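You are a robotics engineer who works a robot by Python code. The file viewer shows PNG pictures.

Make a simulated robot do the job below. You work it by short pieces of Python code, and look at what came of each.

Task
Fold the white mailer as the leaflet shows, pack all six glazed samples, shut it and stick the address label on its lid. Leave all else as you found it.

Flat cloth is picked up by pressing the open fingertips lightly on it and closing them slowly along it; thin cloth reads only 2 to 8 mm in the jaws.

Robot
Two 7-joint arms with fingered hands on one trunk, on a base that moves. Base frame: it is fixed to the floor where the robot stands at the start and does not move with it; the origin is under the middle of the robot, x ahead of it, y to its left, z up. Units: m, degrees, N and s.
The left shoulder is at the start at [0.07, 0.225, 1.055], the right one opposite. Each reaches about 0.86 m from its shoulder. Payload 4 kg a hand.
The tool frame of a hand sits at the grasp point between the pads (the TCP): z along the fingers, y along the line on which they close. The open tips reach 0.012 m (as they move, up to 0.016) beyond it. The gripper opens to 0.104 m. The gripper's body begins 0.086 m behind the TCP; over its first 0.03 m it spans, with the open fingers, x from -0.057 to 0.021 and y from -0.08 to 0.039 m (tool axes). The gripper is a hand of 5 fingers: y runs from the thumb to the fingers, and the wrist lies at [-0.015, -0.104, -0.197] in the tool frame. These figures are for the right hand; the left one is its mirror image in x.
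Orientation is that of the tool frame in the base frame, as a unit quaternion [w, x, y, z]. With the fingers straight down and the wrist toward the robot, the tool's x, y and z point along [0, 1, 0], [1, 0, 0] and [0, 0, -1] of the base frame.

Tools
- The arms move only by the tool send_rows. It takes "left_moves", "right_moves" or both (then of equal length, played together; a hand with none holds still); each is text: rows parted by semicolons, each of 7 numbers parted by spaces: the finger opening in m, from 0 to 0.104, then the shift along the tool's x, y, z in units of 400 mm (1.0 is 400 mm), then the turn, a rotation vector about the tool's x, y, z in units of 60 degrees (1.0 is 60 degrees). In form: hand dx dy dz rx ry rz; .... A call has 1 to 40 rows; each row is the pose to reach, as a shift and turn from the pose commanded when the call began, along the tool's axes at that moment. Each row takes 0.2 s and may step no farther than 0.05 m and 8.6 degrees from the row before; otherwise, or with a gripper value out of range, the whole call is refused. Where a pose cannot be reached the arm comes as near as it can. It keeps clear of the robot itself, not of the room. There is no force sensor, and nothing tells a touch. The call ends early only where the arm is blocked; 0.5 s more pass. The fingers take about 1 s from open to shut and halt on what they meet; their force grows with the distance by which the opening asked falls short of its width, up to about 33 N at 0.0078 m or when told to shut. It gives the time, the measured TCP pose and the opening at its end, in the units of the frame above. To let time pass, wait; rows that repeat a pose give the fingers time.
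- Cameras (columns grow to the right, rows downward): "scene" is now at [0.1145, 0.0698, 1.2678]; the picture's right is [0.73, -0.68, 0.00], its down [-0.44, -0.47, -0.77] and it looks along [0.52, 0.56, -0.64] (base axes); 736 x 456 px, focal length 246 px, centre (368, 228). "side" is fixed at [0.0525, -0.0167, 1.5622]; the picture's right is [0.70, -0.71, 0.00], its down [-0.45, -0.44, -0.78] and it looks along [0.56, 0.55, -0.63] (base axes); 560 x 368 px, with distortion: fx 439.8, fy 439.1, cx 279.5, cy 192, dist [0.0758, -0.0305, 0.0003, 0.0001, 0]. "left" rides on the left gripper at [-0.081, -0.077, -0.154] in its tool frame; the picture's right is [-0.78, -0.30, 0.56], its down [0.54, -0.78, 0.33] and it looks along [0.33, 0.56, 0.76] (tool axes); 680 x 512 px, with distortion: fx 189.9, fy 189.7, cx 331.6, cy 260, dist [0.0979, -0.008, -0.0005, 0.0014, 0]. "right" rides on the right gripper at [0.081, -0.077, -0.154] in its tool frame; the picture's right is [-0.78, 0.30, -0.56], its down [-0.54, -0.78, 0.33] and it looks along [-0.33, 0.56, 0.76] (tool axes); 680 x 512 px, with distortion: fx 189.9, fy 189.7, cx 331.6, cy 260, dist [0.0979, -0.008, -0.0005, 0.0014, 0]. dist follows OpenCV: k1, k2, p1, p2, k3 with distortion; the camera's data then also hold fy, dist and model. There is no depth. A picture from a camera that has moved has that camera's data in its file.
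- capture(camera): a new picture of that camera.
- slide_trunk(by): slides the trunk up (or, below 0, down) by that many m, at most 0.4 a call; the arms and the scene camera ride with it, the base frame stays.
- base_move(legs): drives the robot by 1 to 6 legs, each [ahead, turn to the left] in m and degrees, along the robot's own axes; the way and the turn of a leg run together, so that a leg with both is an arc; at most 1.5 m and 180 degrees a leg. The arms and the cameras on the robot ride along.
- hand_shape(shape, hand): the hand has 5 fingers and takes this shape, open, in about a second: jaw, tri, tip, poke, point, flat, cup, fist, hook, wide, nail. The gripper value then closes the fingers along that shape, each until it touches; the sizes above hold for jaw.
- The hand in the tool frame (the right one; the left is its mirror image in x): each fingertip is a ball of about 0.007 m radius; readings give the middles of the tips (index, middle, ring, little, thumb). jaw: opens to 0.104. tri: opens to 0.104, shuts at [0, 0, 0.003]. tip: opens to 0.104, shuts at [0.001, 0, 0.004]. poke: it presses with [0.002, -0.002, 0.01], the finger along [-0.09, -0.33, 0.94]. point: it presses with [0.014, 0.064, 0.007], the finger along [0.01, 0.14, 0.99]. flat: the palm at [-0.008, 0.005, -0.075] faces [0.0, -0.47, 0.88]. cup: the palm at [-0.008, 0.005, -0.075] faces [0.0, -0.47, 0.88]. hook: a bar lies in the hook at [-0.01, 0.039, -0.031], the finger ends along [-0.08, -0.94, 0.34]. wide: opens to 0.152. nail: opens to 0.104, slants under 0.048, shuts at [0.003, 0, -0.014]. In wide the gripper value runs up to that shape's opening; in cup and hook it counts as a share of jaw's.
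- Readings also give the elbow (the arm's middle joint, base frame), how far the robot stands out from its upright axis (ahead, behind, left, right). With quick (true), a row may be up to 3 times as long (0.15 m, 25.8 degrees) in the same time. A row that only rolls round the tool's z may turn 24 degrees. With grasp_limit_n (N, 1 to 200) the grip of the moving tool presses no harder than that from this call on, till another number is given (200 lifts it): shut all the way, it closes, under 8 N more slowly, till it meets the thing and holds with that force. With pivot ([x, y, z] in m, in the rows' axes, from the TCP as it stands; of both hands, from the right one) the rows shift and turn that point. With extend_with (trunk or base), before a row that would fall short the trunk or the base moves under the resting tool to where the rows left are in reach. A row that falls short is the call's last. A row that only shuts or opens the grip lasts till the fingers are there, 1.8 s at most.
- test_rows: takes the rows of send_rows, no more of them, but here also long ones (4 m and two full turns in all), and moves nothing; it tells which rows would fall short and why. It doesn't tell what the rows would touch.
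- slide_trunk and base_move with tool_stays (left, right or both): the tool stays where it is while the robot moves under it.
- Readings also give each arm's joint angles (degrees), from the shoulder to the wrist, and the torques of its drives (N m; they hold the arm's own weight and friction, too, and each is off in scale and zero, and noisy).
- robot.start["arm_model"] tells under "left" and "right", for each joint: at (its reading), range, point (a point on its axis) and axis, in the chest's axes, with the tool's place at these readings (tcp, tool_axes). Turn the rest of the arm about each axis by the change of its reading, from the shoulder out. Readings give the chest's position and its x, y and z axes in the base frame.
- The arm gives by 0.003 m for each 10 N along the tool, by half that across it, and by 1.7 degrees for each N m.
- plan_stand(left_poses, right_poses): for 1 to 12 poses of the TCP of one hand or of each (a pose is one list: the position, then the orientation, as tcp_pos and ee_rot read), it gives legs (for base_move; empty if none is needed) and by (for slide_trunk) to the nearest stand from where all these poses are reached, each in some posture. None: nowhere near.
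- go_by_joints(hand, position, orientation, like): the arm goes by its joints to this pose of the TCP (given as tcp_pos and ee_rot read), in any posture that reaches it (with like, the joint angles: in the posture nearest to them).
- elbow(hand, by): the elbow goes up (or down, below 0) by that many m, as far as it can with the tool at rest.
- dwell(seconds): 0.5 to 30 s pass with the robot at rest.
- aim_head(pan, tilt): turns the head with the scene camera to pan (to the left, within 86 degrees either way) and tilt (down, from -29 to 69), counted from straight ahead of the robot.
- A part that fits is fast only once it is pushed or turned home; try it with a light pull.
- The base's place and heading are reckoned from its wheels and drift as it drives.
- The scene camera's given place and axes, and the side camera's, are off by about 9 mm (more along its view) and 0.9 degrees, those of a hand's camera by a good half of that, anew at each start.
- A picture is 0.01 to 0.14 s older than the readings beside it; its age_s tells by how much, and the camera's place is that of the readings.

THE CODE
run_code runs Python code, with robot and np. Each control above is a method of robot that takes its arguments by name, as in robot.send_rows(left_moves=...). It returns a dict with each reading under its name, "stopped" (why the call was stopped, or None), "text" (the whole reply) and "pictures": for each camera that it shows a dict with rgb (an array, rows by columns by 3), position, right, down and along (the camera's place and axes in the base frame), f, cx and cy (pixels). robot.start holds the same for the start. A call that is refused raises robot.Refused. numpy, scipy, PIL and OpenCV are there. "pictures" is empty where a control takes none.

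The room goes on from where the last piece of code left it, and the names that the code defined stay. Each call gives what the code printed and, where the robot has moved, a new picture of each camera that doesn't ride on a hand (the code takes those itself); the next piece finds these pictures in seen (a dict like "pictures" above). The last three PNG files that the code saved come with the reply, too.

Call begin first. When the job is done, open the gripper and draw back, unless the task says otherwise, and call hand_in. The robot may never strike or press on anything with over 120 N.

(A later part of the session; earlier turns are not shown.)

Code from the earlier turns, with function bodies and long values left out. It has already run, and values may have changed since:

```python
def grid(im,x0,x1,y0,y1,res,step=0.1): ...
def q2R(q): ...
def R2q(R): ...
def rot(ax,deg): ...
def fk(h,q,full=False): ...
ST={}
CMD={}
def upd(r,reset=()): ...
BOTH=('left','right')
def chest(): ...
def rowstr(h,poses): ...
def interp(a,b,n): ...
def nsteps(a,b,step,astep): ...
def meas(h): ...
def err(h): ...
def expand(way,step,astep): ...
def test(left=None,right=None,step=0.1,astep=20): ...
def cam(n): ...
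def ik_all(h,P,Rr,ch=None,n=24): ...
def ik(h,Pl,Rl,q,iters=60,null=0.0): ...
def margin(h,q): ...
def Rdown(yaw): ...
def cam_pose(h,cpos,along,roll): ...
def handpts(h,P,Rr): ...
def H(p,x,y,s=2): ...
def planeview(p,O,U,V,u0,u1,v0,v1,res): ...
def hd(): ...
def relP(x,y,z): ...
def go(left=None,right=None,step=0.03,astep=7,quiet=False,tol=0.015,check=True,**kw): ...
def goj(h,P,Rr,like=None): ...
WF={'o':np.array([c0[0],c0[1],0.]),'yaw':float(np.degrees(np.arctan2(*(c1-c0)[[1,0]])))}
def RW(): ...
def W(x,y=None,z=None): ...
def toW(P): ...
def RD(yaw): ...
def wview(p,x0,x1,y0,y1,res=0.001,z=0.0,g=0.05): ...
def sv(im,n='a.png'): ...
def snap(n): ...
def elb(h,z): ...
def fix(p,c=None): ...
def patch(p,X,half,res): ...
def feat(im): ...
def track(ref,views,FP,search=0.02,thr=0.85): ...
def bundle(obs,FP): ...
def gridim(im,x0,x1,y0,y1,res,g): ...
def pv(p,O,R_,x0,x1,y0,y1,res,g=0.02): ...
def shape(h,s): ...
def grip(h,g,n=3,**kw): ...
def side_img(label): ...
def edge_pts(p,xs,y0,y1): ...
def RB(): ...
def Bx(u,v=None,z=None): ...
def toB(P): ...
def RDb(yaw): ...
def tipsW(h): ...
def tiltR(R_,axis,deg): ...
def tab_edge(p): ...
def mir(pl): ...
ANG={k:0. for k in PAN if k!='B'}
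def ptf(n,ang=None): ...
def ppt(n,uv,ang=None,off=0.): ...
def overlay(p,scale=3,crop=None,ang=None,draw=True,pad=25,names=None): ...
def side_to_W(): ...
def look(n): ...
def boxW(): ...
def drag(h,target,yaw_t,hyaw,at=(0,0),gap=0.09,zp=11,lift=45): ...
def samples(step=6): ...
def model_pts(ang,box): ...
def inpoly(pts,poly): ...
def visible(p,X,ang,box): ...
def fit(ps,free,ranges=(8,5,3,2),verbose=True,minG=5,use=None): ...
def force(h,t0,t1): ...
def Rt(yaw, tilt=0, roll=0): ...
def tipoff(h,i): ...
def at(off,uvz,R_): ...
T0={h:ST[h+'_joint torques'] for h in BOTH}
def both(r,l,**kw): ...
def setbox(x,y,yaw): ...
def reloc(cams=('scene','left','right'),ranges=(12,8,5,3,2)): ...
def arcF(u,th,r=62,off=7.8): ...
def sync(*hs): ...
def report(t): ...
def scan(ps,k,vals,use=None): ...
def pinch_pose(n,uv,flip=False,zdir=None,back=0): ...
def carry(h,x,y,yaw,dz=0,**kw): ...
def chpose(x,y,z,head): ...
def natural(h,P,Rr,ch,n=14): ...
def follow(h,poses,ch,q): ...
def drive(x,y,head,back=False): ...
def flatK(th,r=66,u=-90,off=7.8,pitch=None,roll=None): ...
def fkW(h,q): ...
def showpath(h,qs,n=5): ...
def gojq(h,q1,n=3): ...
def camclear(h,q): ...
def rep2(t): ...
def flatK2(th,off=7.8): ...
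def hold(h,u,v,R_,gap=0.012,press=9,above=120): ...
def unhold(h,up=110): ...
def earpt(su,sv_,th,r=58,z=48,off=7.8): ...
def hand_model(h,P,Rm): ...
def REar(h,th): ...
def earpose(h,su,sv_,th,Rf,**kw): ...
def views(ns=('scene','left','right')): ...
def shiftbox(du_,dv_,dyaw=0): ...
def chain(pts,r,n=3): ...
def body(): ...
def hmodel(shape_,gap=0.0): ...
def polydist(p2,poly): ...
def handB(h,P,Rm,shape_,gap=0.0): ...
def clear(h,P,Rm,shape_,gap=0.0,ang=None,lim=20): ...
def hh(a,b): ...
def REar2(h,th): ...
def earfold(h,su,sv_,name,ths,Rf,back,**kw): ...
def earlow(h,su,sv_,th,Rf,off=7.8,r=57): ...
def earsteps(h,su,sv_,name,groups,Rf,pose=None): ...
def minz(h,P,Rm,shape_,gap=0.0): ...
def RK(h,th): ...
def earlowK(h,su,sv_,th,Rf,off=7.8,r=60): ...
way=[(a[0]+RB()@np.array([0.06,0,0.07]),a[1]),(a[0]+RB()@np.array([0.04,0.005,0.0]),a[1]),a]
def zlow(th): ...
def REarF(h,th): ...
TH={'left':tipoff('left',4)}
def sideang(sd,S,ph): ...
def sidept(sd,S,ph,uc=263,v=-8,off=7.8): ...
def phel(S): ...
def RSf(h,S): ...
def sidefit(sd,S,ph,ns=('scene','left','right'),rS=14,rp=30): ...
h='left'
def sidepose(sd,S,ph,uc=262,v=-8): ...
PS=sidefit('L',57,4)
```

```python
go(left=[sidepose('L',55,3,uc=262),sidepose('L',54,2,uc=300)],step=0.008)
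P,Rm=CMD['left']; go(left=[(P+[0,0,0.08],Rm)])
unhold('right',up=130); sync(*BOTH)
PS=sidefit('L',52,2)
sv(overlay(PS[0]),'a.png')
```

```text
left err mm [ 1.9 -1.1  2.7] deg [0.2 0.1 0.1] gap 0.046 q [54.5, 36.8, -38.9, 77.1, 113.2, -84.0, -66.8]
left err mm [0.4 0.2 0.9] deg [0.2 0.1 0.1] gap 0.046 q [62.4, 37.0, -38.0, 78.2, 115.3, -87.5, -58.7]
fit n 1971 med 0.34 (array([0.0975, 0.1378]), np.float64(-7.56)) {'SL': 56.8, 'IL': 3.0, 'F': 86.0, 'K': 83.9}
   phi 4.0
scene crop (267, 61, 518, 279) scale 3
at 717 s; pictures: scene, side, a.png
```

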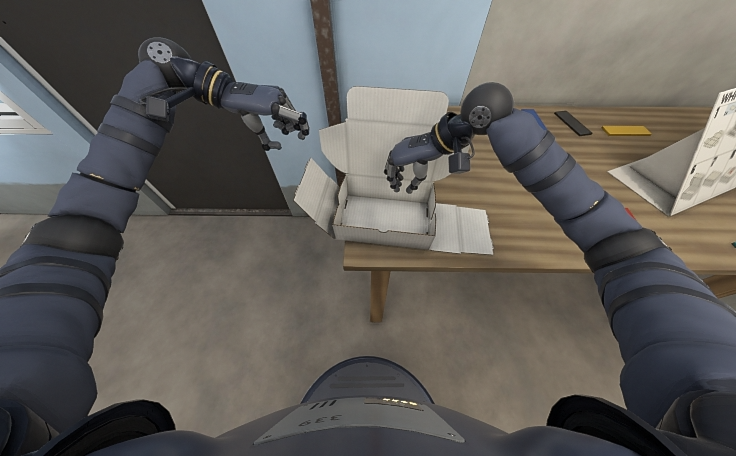

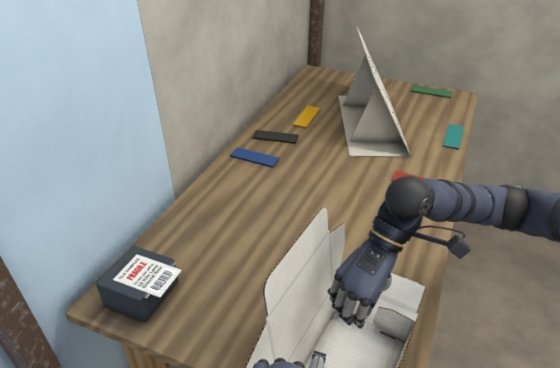

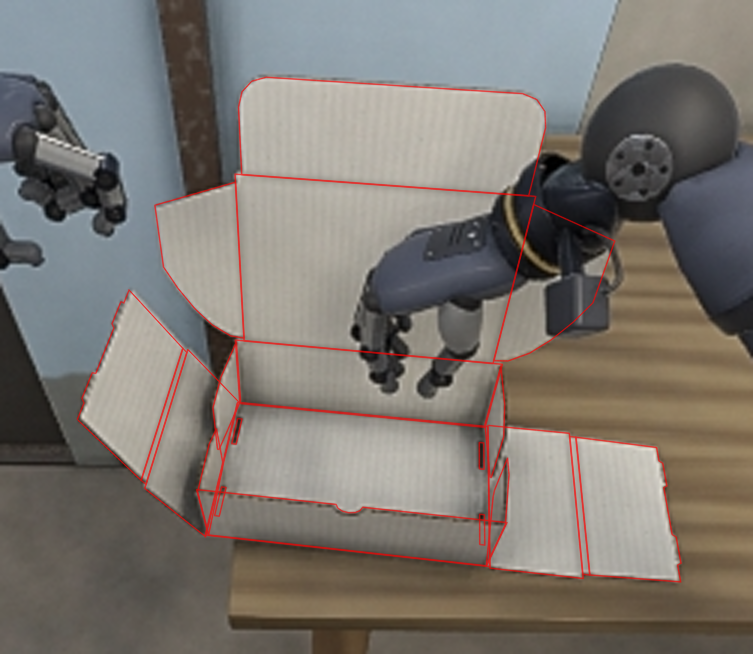

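```python
shape('left','jaw'); grip('left',0.012)
h='right'; Rg=Rt(90,0,0)
wp=ppt('F',[(30,-76.5-42)])[0]; print(wp)
print(clear(h,Bx(wp),Rg,'jaw',0.04),clear(h,Bx(wp+[0,0,80]),Rg,'jaw',0.04))
go(right=[(Bx(wp+[0,0,95]),Rg,0.04)])
go(right=[(Bx(wp),Rg,0.04)],step=0.02)
grip(h,0.0,n=4,grasp_limit_n=12); print(ST['right_finger_gap'],toB(tipsW(h)).round(1))
carry(h,0.135,0.082,-10,step=0.012,astep=2)
fit(views(('scene','left')),['x','y','yaw','F','K','SL'],ranges=(10,6,4,2))
sv(overlay(look('scene')),'a.png')
```

```text
[ 30.     -79.4013  42.6997]
{'index-F': 18, 'rest-F': 18, 'thumb-F': 18} {}
right err mm [-1.  -0.6 -0.6] deg [ 0.1  0.1 -0.3] gap 0.0381 q [65.7, 27.6, -67.5, 129.5, 39.0, -115.2, 87.4]
right err mm [-1.  -1.1 -0.3] deg [ 0.1  0.1 -0.1] gap 0.0381 q [62.8, 31.5, -83.5, 126.2, 29.3, -101.5, 93.9]
0.0002 [[ 22.1 -75.9  39.1]
 [ 39.9 -76.1  39.3]
 [ 57.1 -76.8  42. ]
 [ 71.8 -78.6  55.5]
 [ 27.8 -90.3  39.8]]
right err mm [-1.4 -1.2 -0.4] deg [ 0.3  0.2 -0. ] gap 0.0002 q [59.8, 37.2, -85.4, 138.5, 26.5, -107.9, 100.1]
fit n 1219 med 0.27 (array([0.1406, 0.0782]), np.float64(-14.67)) {'F': 86.7, 'K': 83.6, 'SL': 56.8}
scene crop (282, 72, 543, 314) scale 3
at 729 s; pictures: scene, side, a.png
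```

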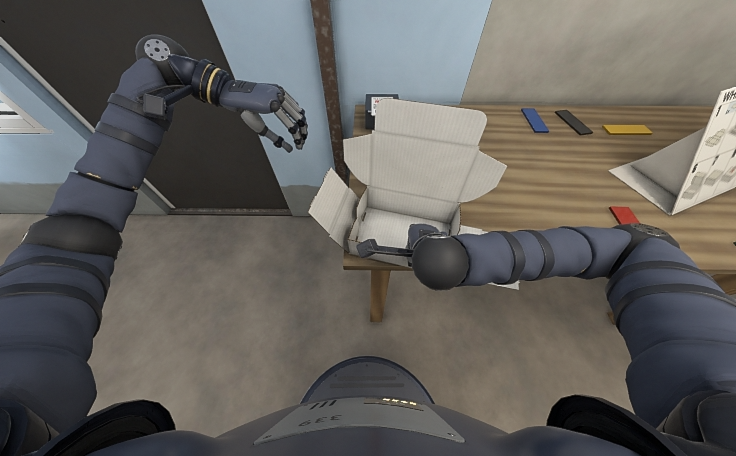

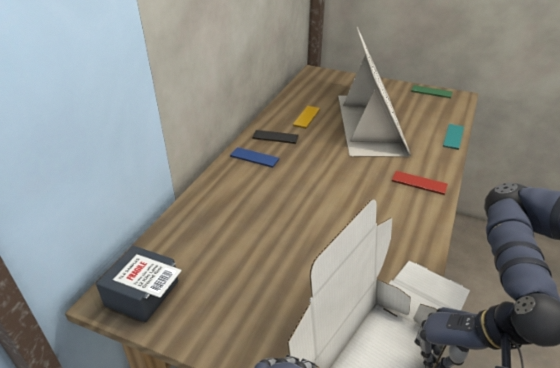

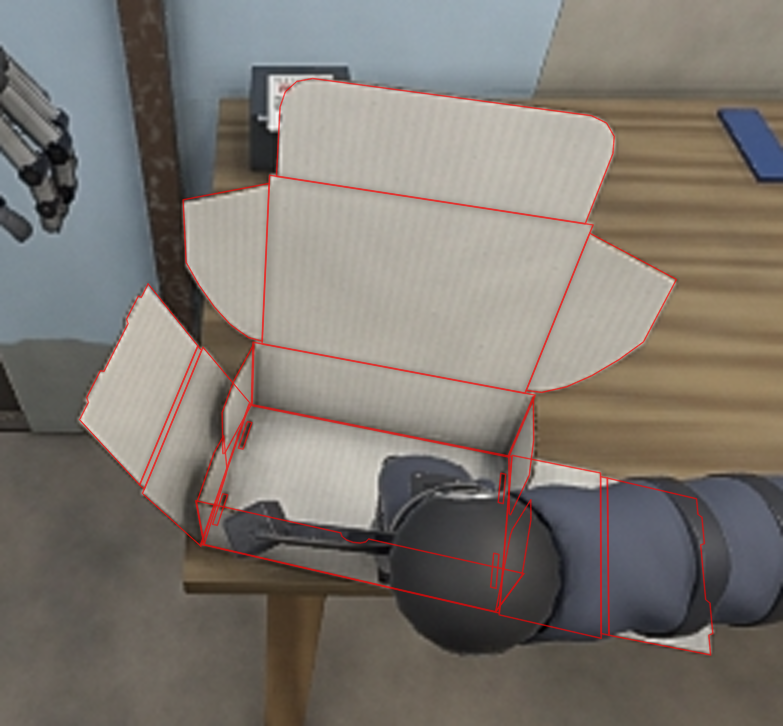

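```python
grip(h,0.04,n=3,grasp_limit_n=200)
P,Rm=CMD[h]; go(right=[(P+[0,0,0.10],Rm)],quiet=True); sync(*BOTH)
fit(views(('scene','left')),['x','y','yaw','F','K','SL'],ranges=(6,4,2))
TH['right']=TH['left']*np.array([-1,1,1])
ch=chest()
for S,ph,uc in [(-1.5,0,300),(-1.5,0,262),(20,5,262),(50,10,262),(90,15,262)]:
    P,Rm=sidepose('R',S,ph,uc,-45); print(S,toB(P).round(0),clear(h,P,Rm,'nail',0.046,sideang('R',max(S,0),ph)),[s[0].round(0) for s in natural(h,P,Rm,ch)[:2]])
Rh=Rt(12,0,2); print(clear('left',Bx(-35,0,10),Rh,'jaw',0.012,lim=30))
```

```text
fit n 1267 med 0.25 (array([0.1407, 0.0783]), np.float64(-14.64)) {'F': 87.1, 'K': 83.7, 'SL': 56.8}
-1.5 [267. -42.  -6.] {'index-IR': 13, 'rest-IR': 11, 'thumb-IR': 16} [array([  61.,   88., -107.,   95.,    1.,   58.,   47.]), array([-21.,  47.,  19.,  95., -58.,  81.,  89.])]
-1.5 [229. -42.  -5.] {'index-SR': 19, 'index-PR': 16, 'index-IR': 14, 'rest-IR': 12, 'thumb-IR': 3} [array([-20.,  47.,  15., 100., -59.,  74.,  92.]), array([  62.,   86., -108.,  100.,    1.,   51.,   47.])]
20 [221. -42.  50.] {'rest-IR': 20, 'thumb-IR': -1} [array([-24.,  55.,  19., 110., -59.,  69., 103.]), array([-11.,  34.,  27., 110., 104., -91., -68.])]
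50 [176. -42. 111.] {'rest-IR': 15, 'thumb-IR': -1} [array([-22.,  71.,  16., 121., -56.,  55., 116.]), array([ -6.,  43.,  21., 121., 103., -84., -51.])]
90 [ 78. -42. 142.] {'rest-IR': 10, 'thumb-IR': -1} [array([ 105.,   79., -119.,  127.,  -44.,   27.,  118.]), array([ 107.,   79., -121.,  127.,  -43.,   26.,  118.])]
{'body-D': 29, 'index-B': -3, 'rest-B': -3, 'rest-K': 26, 'rest-D': 29, 'thumb-B': -3}
at 733 s; pictures: scene, side
```

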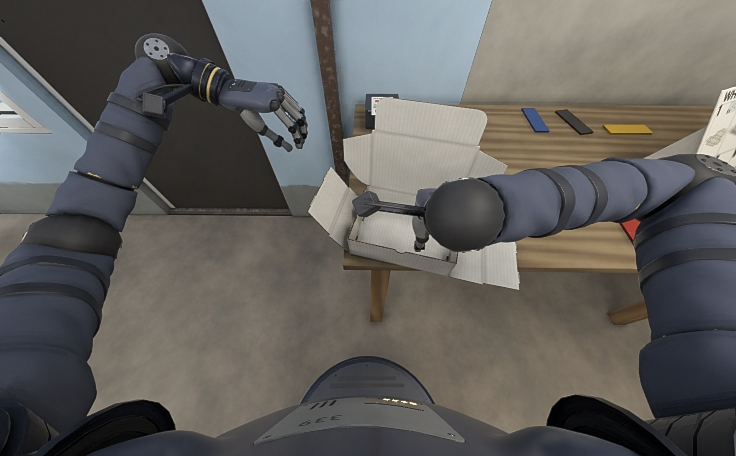

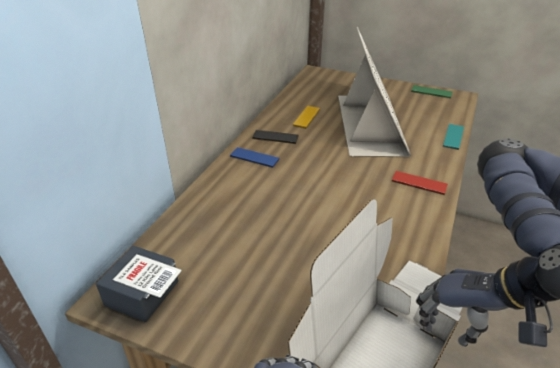

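```python
print(toW(chest()[0]),hd()-WF['yaw'],ST.get('base_pose'),[k for k in ST if 'base' in k])
qL=np.array([51.6,34.9,-40.7,77.6,111.3,-80.4,-68.4]); qR=np.array([45.4,35,-51.2,98.5,69,-67.5,-25.2])
for (x,y,hdg) in [(0.049,-0.39,90.5),(0.049,-0.39,75.4),(0.03,-0.45,75.4)]:
    ch=chpose(x,y,toW(chest()[0])[2],hdg)
    path=[(Bx(35,0,100),Rt(168,0,-2)),(Bx(150,-30,100),Rt(175,20,0))]+[sidepose('R',S,ph,uc,-45) for S,ph,uc in [(-1.5,0,300),(-1.5,0,262),(20,5,262),(50,10,262),(70,10,262),(90,20,262)]]
    Q=follow('right',path,ch,qR); print(x,y,hdg,len(Q),'of',len(path)); print(Q.round(0))
    Q=follow('left',[(Bx(-35,0,130),Rh),(Bx(-35,0,0),Rh)],ch,qL); print(Q.round(0))
print([j['range'] for j in robot.start['arm_model']['right']['joints']] if 'joints' in robot.start['arm_model']['right'] else robot.start['arm_model']['right'].keys())
```

```text
[ 0.0474 -0.3892  0.3398] 90.48771018700492 None []
0.049 -0.39 90.5 8 of 8
[[  46.   48.  -44.  121.   71.  -75.   -6.]
 [   7.   84.  -21.  122.  124.  -41.  -60.]
 [ -30.   78.   -5.   95.  162.  -59. -119.]
 [ -22.   76.  -11.  100.  158.  -54. -114.]
 [ -46.   80.   19.  110.  152.  -49. -101.]
 [ -51.   85.   35.  121.  140.  -44.  -78.]
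 [ -50.   92.   35.  125.  142.  -35.  -72.]
 [ -55.  106.   37.  127.  151.  -21.  -75.]]
[[ 67.  18. -63.  96.  82. -76. -24.]
 [ 56.  18. -69.  90.  75. -65. -33.]]
0.049 -0.39 75.4 8 of 8
[[ 54.  26. -53. 107.  70. -79. -13.]
 [ 35.  50. -35. 112. 102. -65. -47.]
 [ 14.  53. -24.  88. 128. -73. -92.]
 [ 14.  51. -26.  92. 125. -69. -89.]
 [ 19.  56. -27. 102. 121. -66. -76.]
 [ 31.  56. -32. 111. 113. -64. -56.]
 [ 37.  51. -36. 114. 108. -62. -47.]
 [ 43.  44. -42. 116.  99. -60. -37.]]
[[ 61.  39. -56. 111.  82. -75. -16.]
 [ 48.  38. -62. 105.  72. -62. -25.]]
0.03 -0.45 75.4 8 of 8
[[ 58.  23. -52.  93.  73. -78. -23.]
 [ 42.  42. -36.  97. 101. -71. -52.]
 [ 26.  45. -26.  72. 122. -81. -92.]
 [ 26.  43. -28.  77. 120. -76. -88.]
 [ 30.  47. -29.  87. 117. -74. -76.]
 [ 39.  47. -34.  97. 111. -72. -59.]
 [ 44.  43. -36. 100. 107. -69. -52.]
 [ 47.  37. -41. 101. 101. -66. -44.]]
[[ 65.  33. -57.  96.  84. -75. -25.]
 [ 53.  32. -61.  90.  77. -63. -34.]]
dict_keys(['at', 'range', 'point', 'axis', 'slides', 'tcp', 'tool_axes'])
at 733 s; pictures: none, as the robot has not moved
```

```python
P,Rm=CMD['left']; print(toB(P)); go(left=[(P+RB()@np.array([-0.04,-0.05,0.0]),Rm)],quiet=True)
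r=robot.base_move(legs=[[0,-15.1]]); upd(r,BOTH); print(r['stopped']); sync(*BOTH)
reloc(cams=('scene','left'))
print(boxW(), toB(CMD['left'][0]),toB(CMD['right'][0]))
sv(overlay(look('scene')),'a.png')
```

```text
[-249.5578   19.2354  224.7   ]
None
reloc -0.28 [-1.2 -0.6  0. ] chest [ 0.048 -0.391  0.342] heading 75.5
(array([0.1407, 0.0783]), np.float64(-14.64)) [-164.7378   35.8909  224.1   ] [132.8698 -89.3802 142.3   ]
scene crop (222, 75, 491, 288) scale 3
at 737 s; pictures: scene, side, a.png
```

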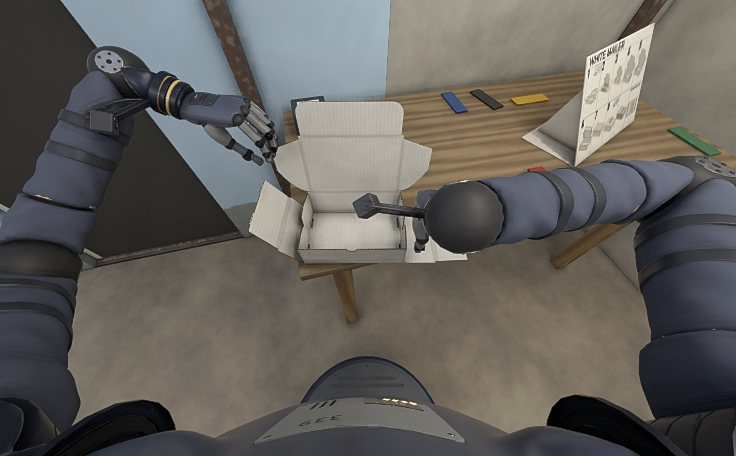

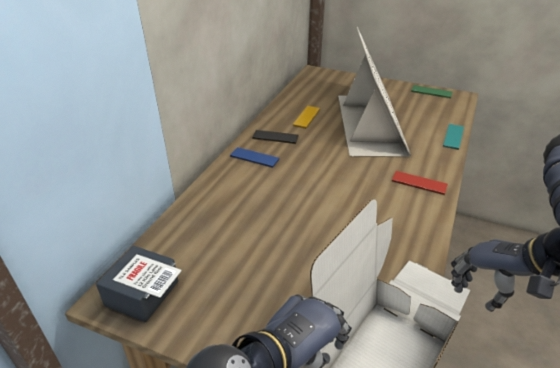

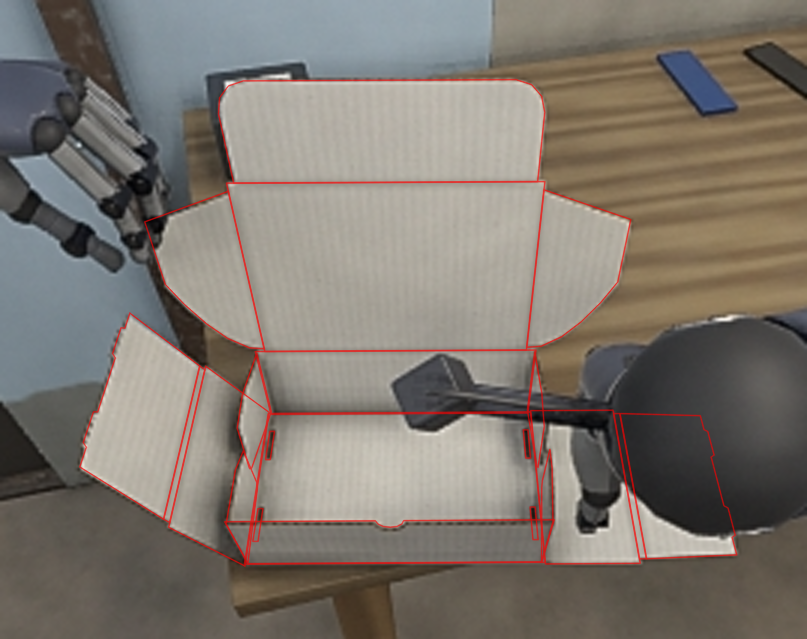

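```python
def pathclear(h,way,shape_,gap,ang=None,lim=12):
    rows=expand({h:way},0.015,5)[h]; out={}
    for P,Rm,g in [r[:3] for r in rows]:
        for k,v in clear(h,P,Rm,shape_,g if gap is None else gap,ang,lim).items(): out[k]=min(v,out.get(k,99))
    return out
h='right'
P0,R0=sidepose('R',-1.5,0,305,-45)
go(right=[(Bx(200,-50,130),Rt(140,10,0)),(P0+[0,0,0.08],R0)])
shape(h,'nail'); grip(h,0.046); print(ST['right_fingertips'])
way=[(Bx(-120,-10,215),Rt(8,10,0)),(Bx(-35,0,160),Rh)]
print(pathclear('left',way,'jaw',0.012,lim=30))
go(left=way)
hold('left',-35,0,Rh,0.012,press=13)
fit(views(('scene','left','right')),['x','y','yaw','F','K','SL'],ranges=(5,3,2))
sv(overlay(look('scene')),'a.png'); sv(overlay(look('right'),1.5),'b.png')
```

```text
right hand would fall short: row 2, 3, 4, 5, 6, 7 (row 2: joint 4 at its end (1 is at the shoulder); short by 0.008 m and 6.0 degrees; another posture of the arm reaches the last pose; with extend_with the robot looks for a place from which the rows are in reach)
right fingertips at the last pose, as now bent (base frame): [[0.75, 0.111, 0.868], [0.749, 0.128, 0.868], [0.749, 0.144, 0.872], [0.753, 0.159, 0.883], [0.795, 0.12, 0.837]]
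Traceback (most recent call last):
  File "code99", line 8, in <module>
    go(right=[(Bx(200,-50,130),Rt(140,10,0)),(P0+[0,0,0.08],R0)])
    ~~^^^^^^^^^^^^^^^^^^^^^^^^^^^^^^^^^^^^^^^^^^^^^^^^^^^^^^^^^^^
  File "code13", line 12, in go
    print(t['text']); raise RuntimeError('not in reach')
                      ^^^^^^^^^^^^^^^^^^^^^^^^^^^^^^^^^^
RuntimeError: not in reach
at 737 s; pictures: scene, side
```

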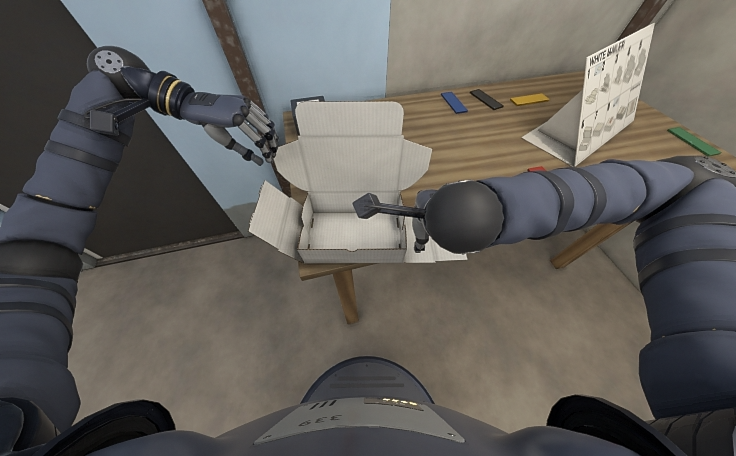

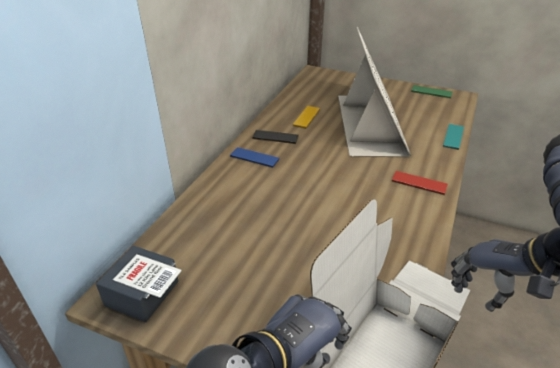

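```python
way=[(Bx(110,-40,143),Rt(115,0,0)),(Bx(110,-20,140),Rt(165,0,0)),(Bx(200,-30,110),Rt(177,20,0)),(P0+[0,0,0.08],R0)]
print(pathclear('right',way,'jaw',0.04,lim=30)); test(right=way)
go(right=way)
shape(h,'nail'); grip(h,0.046); print(ST['right_fingertips'])
way=[(Bx(-120,-10,215),Rt(8,10,0)),(Bx(-35,0,160),Rh)]
print(pathclear('left',way,'jaw',0.012,lim=30))
go(left=way)
hold('left',-35,0,Rh,0.012,press=13)
fit(views(('scene','left','right')),['x','y','yaw','F','K','SL'],ranges=(5,3,2))
sv(overlay(look('scene')),'a.png'); sv(overlay(look('right'),1.5),'b.png')
```

```text
{}
every row is in reach
right fingertips at the last pose, as now bent (base frame): [[0.75, 0.111, 0.868], [0.749, 0.128, 0.868], [0.749, 0.144, 0.872], [0.753, 0.159, 0.883], [0.795, 0.12, 0.837]]
right err mm [ 0.8  0.3 -0.6] deg [ 0.  -0.  -0.4] gap 0.0373 q [43.0, 72.9, -62.4, 95.7, 153.2, -61.6, -99.1]
[[0.0013, 0.0295, -0.0145], [-0.0092, -0.0039, -0.0473], [-0.0255, -0.0069, -0.0543], [-0.036, -0.0083, -0.0619], [0.0011, -0.0313, -0.0148]]
{}
left err mm [0.7 1.  1.4] deg [ 0.1 -0.2 -0.2] gap 0.0106 q [63.1, 36.9, -53.3, 110.4, 82.9, -78.4, -14.6]
hold left [-4.6 -0.5 24.9] [ 9.4 10.6 14.8 27.6 11.6] [49.3, 37.7, -61.0, 105.1, 72.0, -63.7, -23.4]
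fit n 1834 med 0.25 (array([0.1417, 0.0784]), np.float64(-14.53)) {'F': 86.0, 'K': 84.0, 'SL': 56.2}
scene crop (223, 76, 492, 287) scale 3
right crop (234, 152, 495, 406) scale 1.5
at 751 s; pictures: scene, side, a.png, b.png
```

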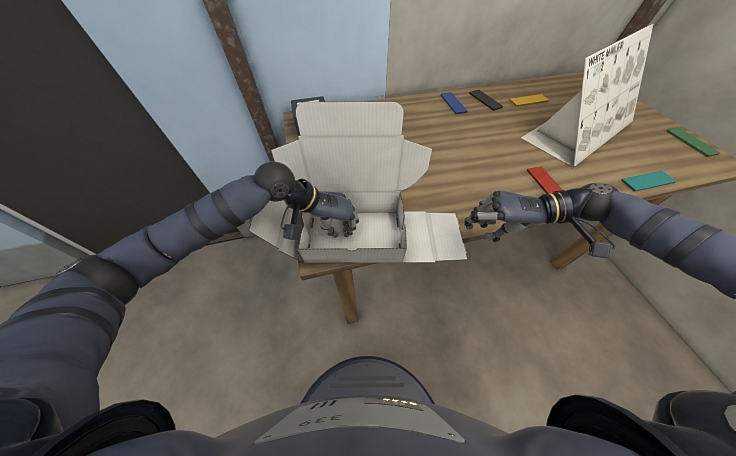

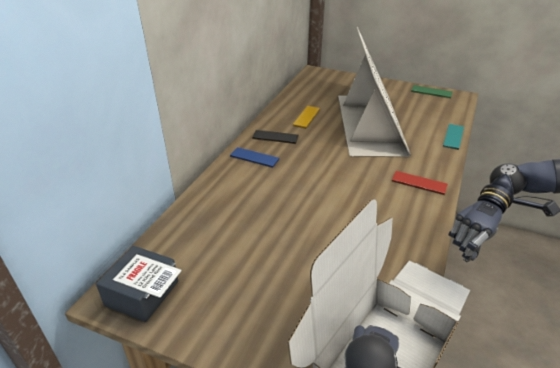

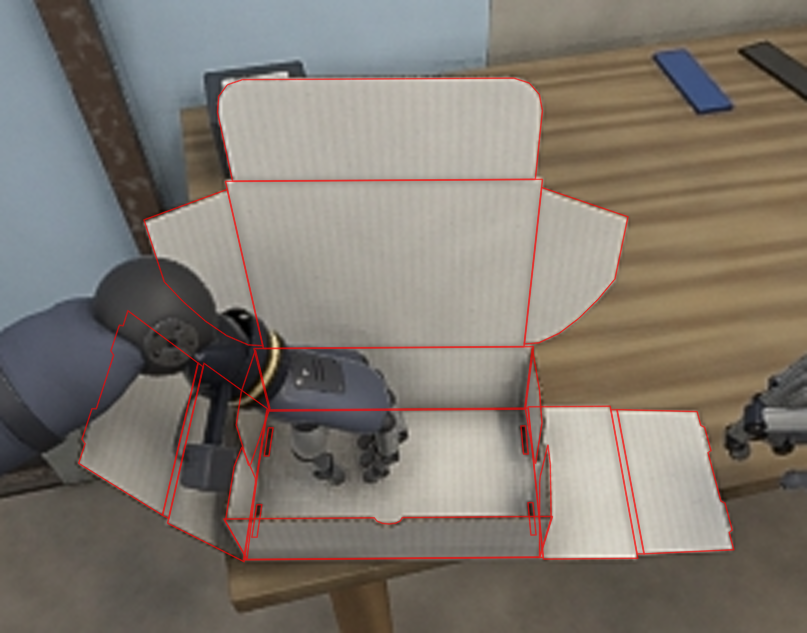

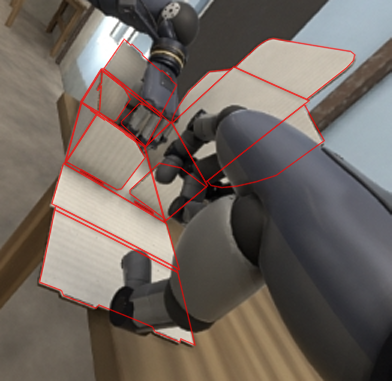

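```python
def tabclear(h,P,Rm,shape_,gap):
    out={}
    for k,(X,r) in handB(h,P,Rm,shape_,gap).items():
        Xw=toW(Bx(X))*1000; d=np.hypot(np.maximum(-Xw[:,1],0),np.maximum(Xw[:,2],0))-r; out[k]=int(d.min())
    return out
h='right'
way=[sidepose('R',-1.5,0,305,-45),sidepose('R',-1.5,0,262,-45)]
for P,Rm in way: print(tabclear(h,P,Rm,'nail',0.046))
print(pathclear(h,way,'nail',0.046))
go(right=way[:1],step=0.015); print(toB(tipsW(h)).round(1))
go(right=way[1:],step=0.01); print(toB(tipsW(h)).round(1))
go(right=[sidepose('R',S,ph,262,-45) for S,ph in((3,1),(8,3),(14,4),(20,6))],step=0.008)
PS=sidefit('R',20,6)
sv(overlay(PS[0]),'a.png'); sv(overlay(PS[2],1.5),'b.png')
```

```text
{'body': 47, 'index': 26, 'rest': 20, 'thumb': 32}
{'body': 42, 'index': 20, 'rest': 17, 'thumb': 22}
{'rest-IR': 11, 'thumb-IR': 3}
right err mm [ 1.  -1.6  0.7] deg [ 0.1 -0.1  0.1] gap 0.0464 q [36.1, 65.9, -61.9, 86.2, 151.3, -63.3, -107.5]
[[256.5 -44.   23.1]
 [303.1 -35.8  30.9]
 [310.4 -19.9  34.9]
 [316.4  -9.7  40.4]
 [306.5 -46.2 -11.5]]
right err mm [ 3.4  0.3 -0.4] deg [ 0.1 -0.2  0.1] gap 0.0464 q [36.3, 63.0, -62.1, 90.5, 148.0, -57.4, -103.5]
[[216.1 -42.4  23.1]
 [262.7 -34.2  30.9]
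 [270.  -18.3  34.9]
 [276.   -8.1  40.4]
 [266.1 -44.7 -11.4]]
right err mm [ 1.3 -0.3  1.3] deg [0.1 0.2 0.2] gap 0.0456 q [42.7, 67.6, -61.7, 100.6, 141.4, -54.1, -89.6]
fit n 1768 med 0.25 (array([0.1424, 0.0779]), np.float64(-14.42)) {'SR': 17.9, 'IR': 8.0, 'F': 86.0, 'K': 83.9}
   phi 11.0
scene crop (223, 75, 495, 287) scale 3
right crop (258, 134, 563, 401) scale 1.5
at 757 s; pictures: scene, side, a.png, b.png
```

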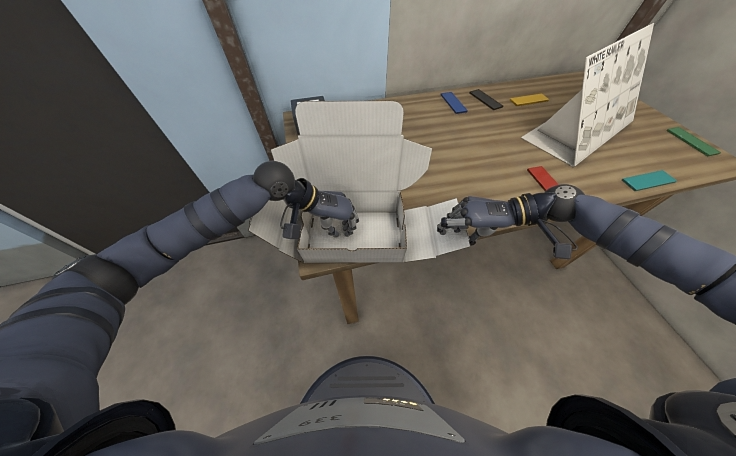

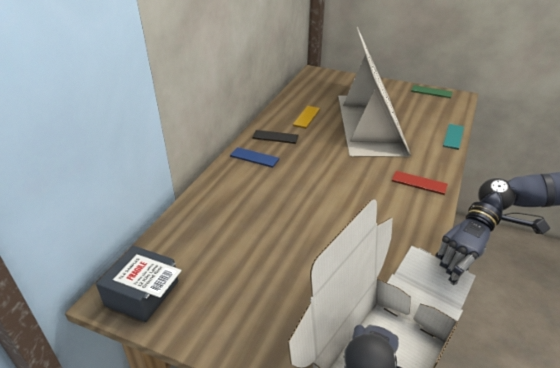

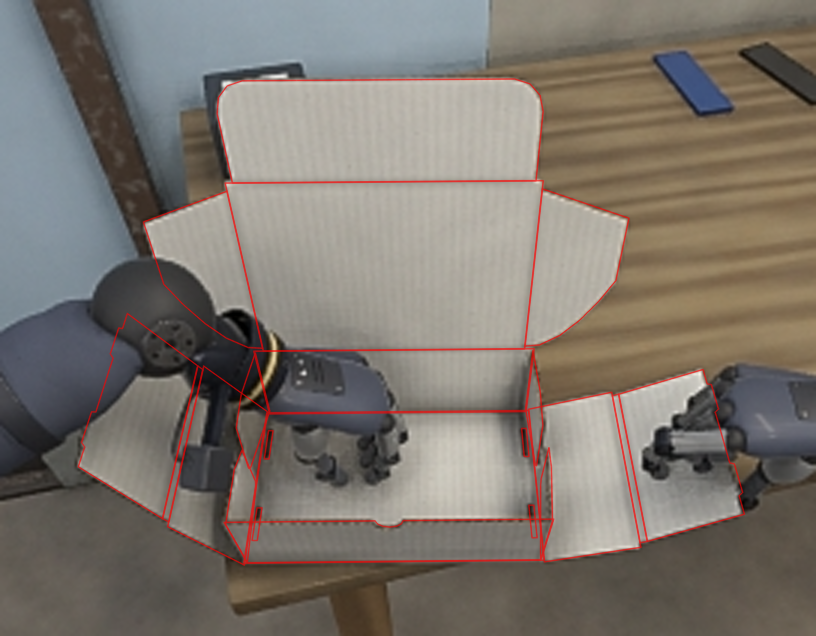

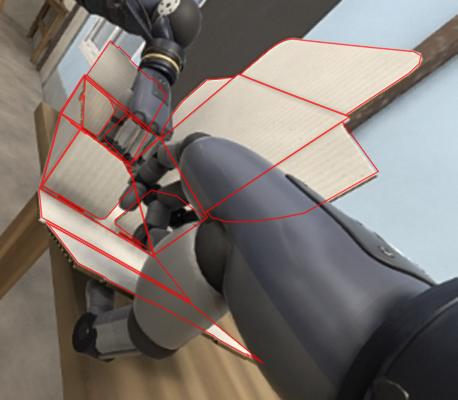

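```python
go(right=[sidepose('R',S,ph,262,-45) for S,ph in((25,10),(30,11),(35,12),(40,12),(45,12),(50,12),(55,12),(60,12),(65,12))],step=0.01)
PS=sidefit('R',65,12)
sv(overlay(PS[0]),'a.png'); sv(overlay(PS[1],1.5),'b.png'); sv(overlay(PS[2],1.5),'c.png')
```

```text
right err mm [ 2.2 -0.9 -0.6] deg [-0.  -0.1  0. ] gap 0.0466 q [58.3, 62.5, -65.4, 113.1, 124.5, -48.6, -58.5]
fit n 1525 med 0.29 (array([0.1418, 0.0775]), np.float64(-14.49)) {'SR': 59.9, 'IR': 15.1, 'F': 85.9, 'K': 83.9}
   phi 21.1
scene crop (223, 76, 463, 288) scale 3
left crop (0, 0, 604, 512) scale 1.5
right crop (215, 157, 569, 402) scale 1.5
at 761 s; pictures: scene, side, a.png, b.png, c.png
```

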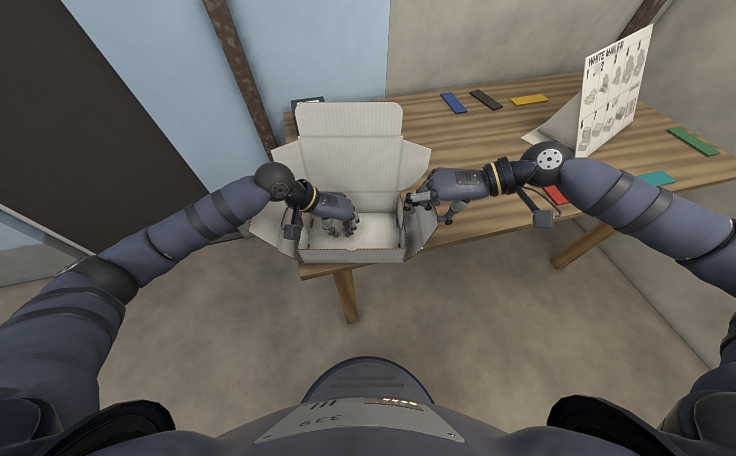

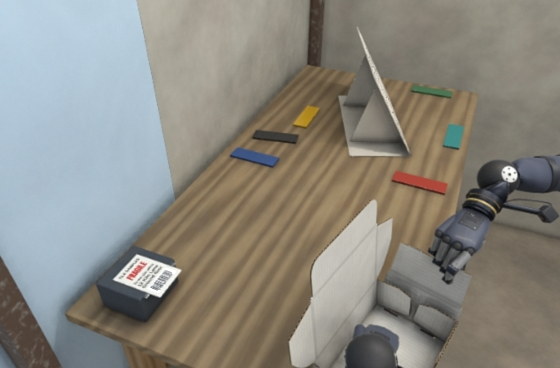

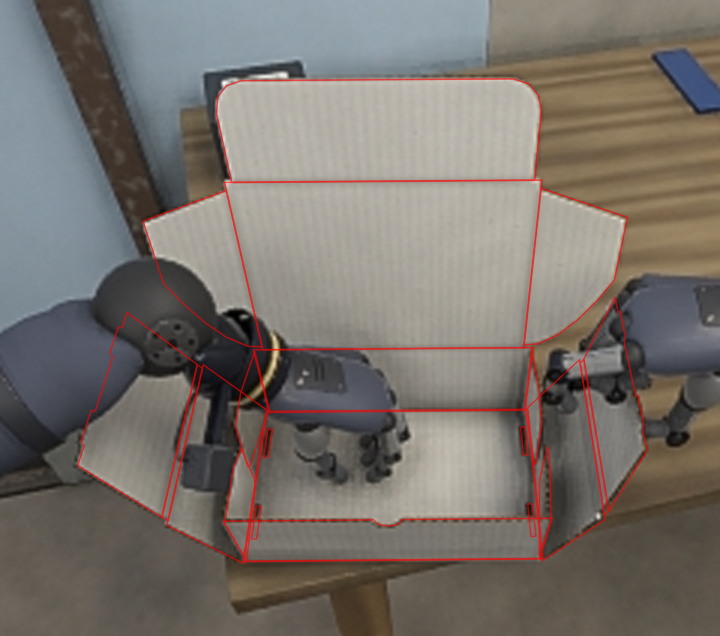

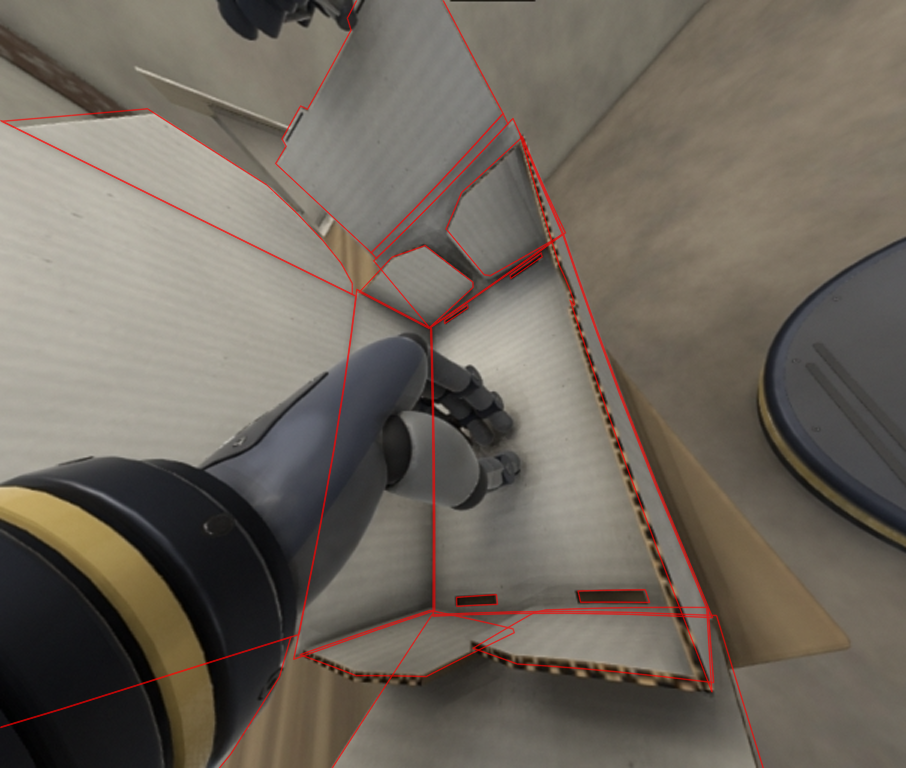

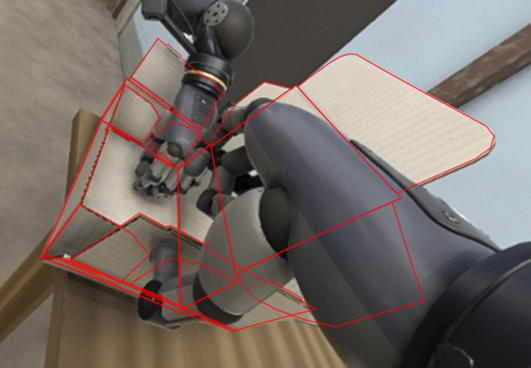

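```python
for S,ph in [(90,25),(90,45),(90,60)]:
    P,Rm=sidepose('R',S,ph,262,-45)
    print(S,ph,clear(h,P,Rm,'nail',0.046,sideang('R',S,ph)),hh((*CMD['left'],'jaw',0.012),(P,Rm,'nail',0.046)))
go(right=[sidepose('R',S,ph,262,-45) for S,ph in((66,20),(72,20),(78,20),(84,20),(90,20),(90,28),(90,35))],step=0.009)
PS=sidefit('R',89,35)
sv(overlay(PS[0]),'a.png'); sv(overlay(PS[1],2.5,crop=(130,0,450,280)),'b.png'); sv(overlay(PS[2],1.5),'c.png')
```

```text
90 25 {'rest-IR': 11, 'thumb-IR': -1} (82, 'body', 'index')
90 45 {'rest-IR': 14, 'thumb-IR': -1} (64, 'body', 'index')
90 60 {'rest-IR': 18, 'thumb-IR': -1} (49, 'body', 'index')
right err mm [ 1.7 -0.1 -0.1] deg [-0.1 -0.   0. ] gap 0.0456 q [64.4, 51.1, -72.0, 114.6, 111.4, -41.5, -42.3]
fit n 1259 med 0.27 (array([0.1421, 0.0776]), np.float64(-14.47)) {'SR': 89.5, 'IR': 18.9, 'F': 85.5, 'K': 84.1}
   phi 36.4
scene crop (223, 76, 456, 288) scale 3
left crop (130, 0, 450, 280) scale 2.5
right crop (171, 170, 680, 512) scale 1.5
at 764 s; pictures: scene, side, a.png, b.png, c.png
```

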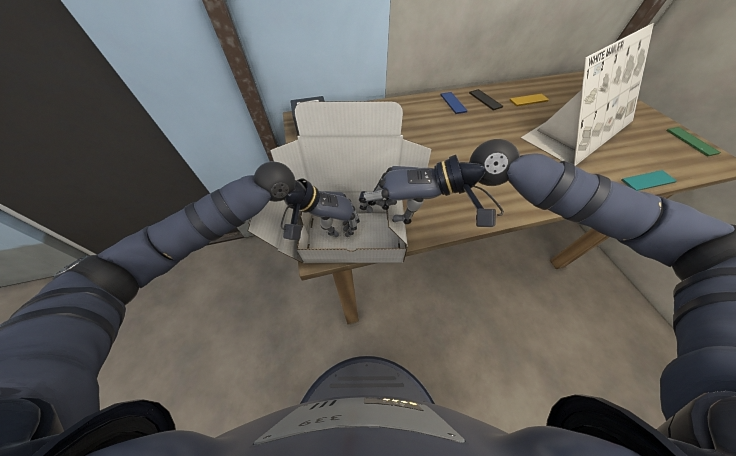

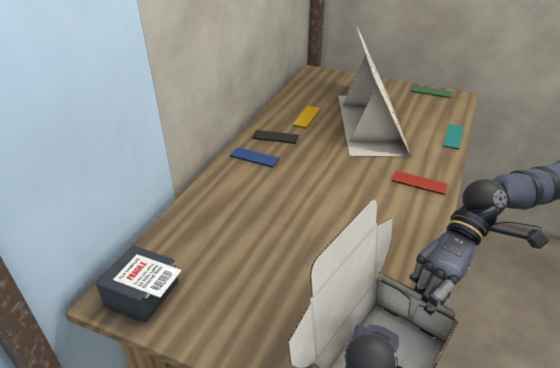

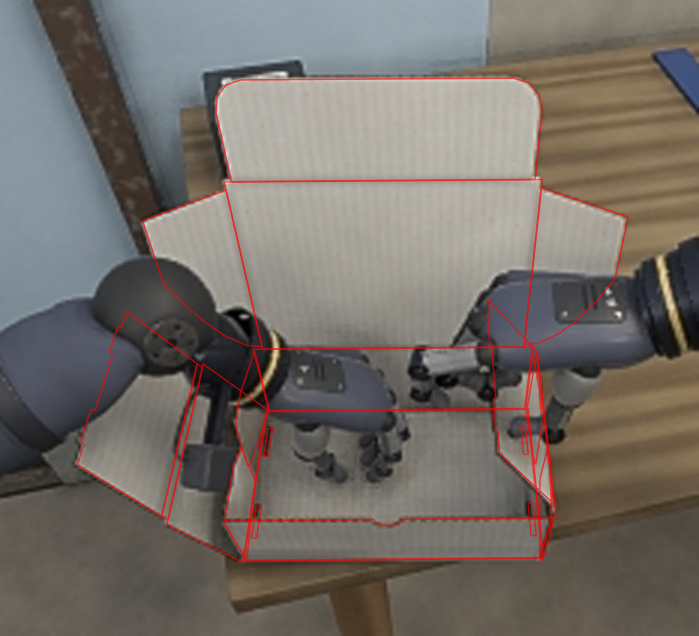

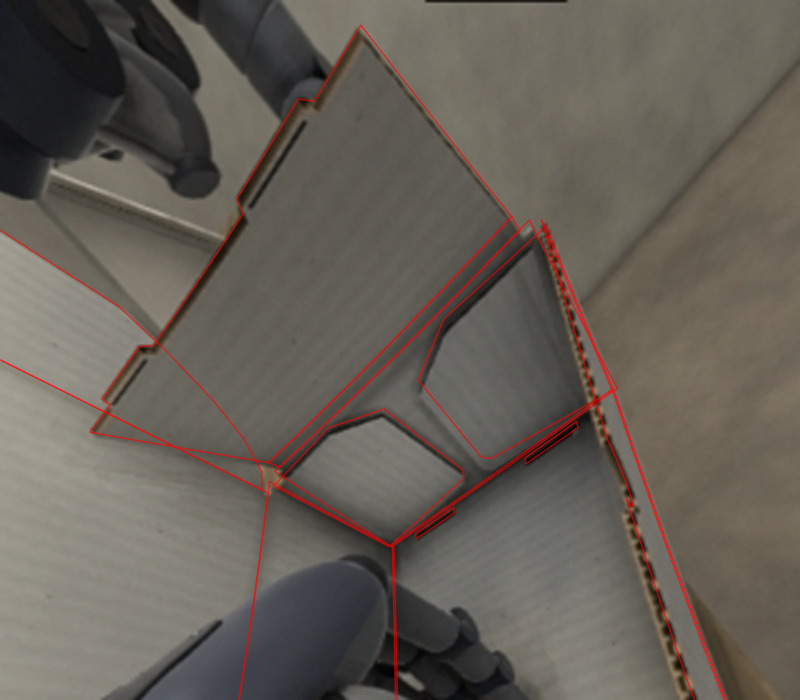

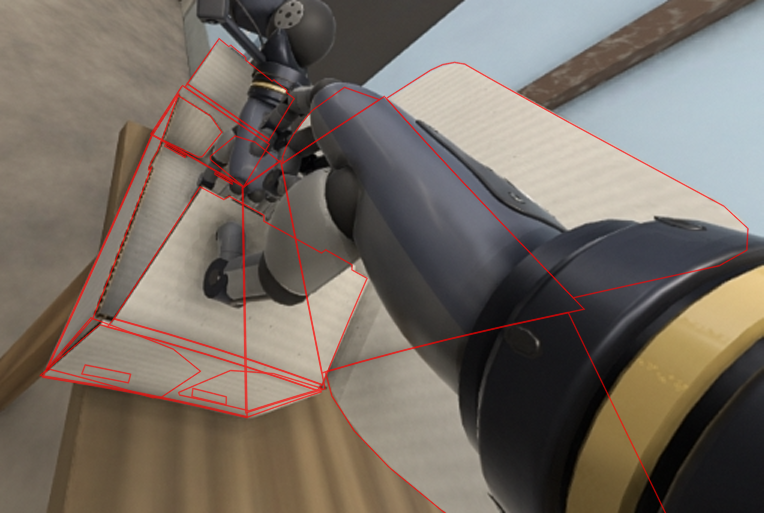

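```python
go(right=[sidepose('R',90,ph,262,-45) for ph in(42,50,58,65)],step=0.009)
PS=sidefit('R',89,65)
go(right=[sidepose('R',S,ph,262,-45) for S,ph in((88,52),(80,47),(70,42),(60,36))],step=0.012)
PS=sidefit('R',60,38)
go(right=[sidepose('R',55,30,262,-45)],step=0.012)
PS=sidefit('R',57,34)
sv(overlay(PS[0]),'a.png'); sv(overlay(PS[1],2.5,crop=(130,0,450,280)),'b.png'); sv(overlay(PS[2],1.5),'c.png')
```

```text
right err mm [ 1.5 -0.3  0.6] deg [-0.  -0.1 -0. ] gap 0.0463 q [63.2, 47.1, -74.3, 113.2, 106.7, -38.7, -40.2]
fit n 1255 med 0.24 (array([0.1422, 0.0772]), np.float64(-14.66)) {'SR': 89.8, 'IR': 32.1, 'F': 85.6, 'K': 83.9}
   phi 64.6
right err mm [ 1.4 -1.8 -0.8] deg [0.  0.  0.2] gap 0.0465 q [58.4, 60.9, -65.6, 114.0, 121.9, -47.2, -55.7]
fit n 1472 med 0.31 (array([0.142 , 0.0781]), np.float64(-14.5)) {'SR': 62.5, 'IR': 11.7, 'F': 86.2, 'K': 84.1}
   phi 30.7
right err mm [ 0.5 -0.  -0.8] deg [0. 0. 0.] gap 0.0465 q [56.6, 62.7, -64.2, 112.8, 124.3, -48.8, -59.5]
fit n 1413 med 0.27 (array([0.1409, 0.0786]), np.float64(-14.58)) {'SR': 60.5, 'IR': 11.1, 'F': 86.2, 'K': 84.3}
   phi 28.1
scene crop (222, 77, 457, 288) scale 3
left crop (130, 0, 450, 280) scale 2.5
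right crop (218, 156, 570, 399) scale 1.5
at 769 s; pictures: scene, side, a.png, b.png, c.png
```

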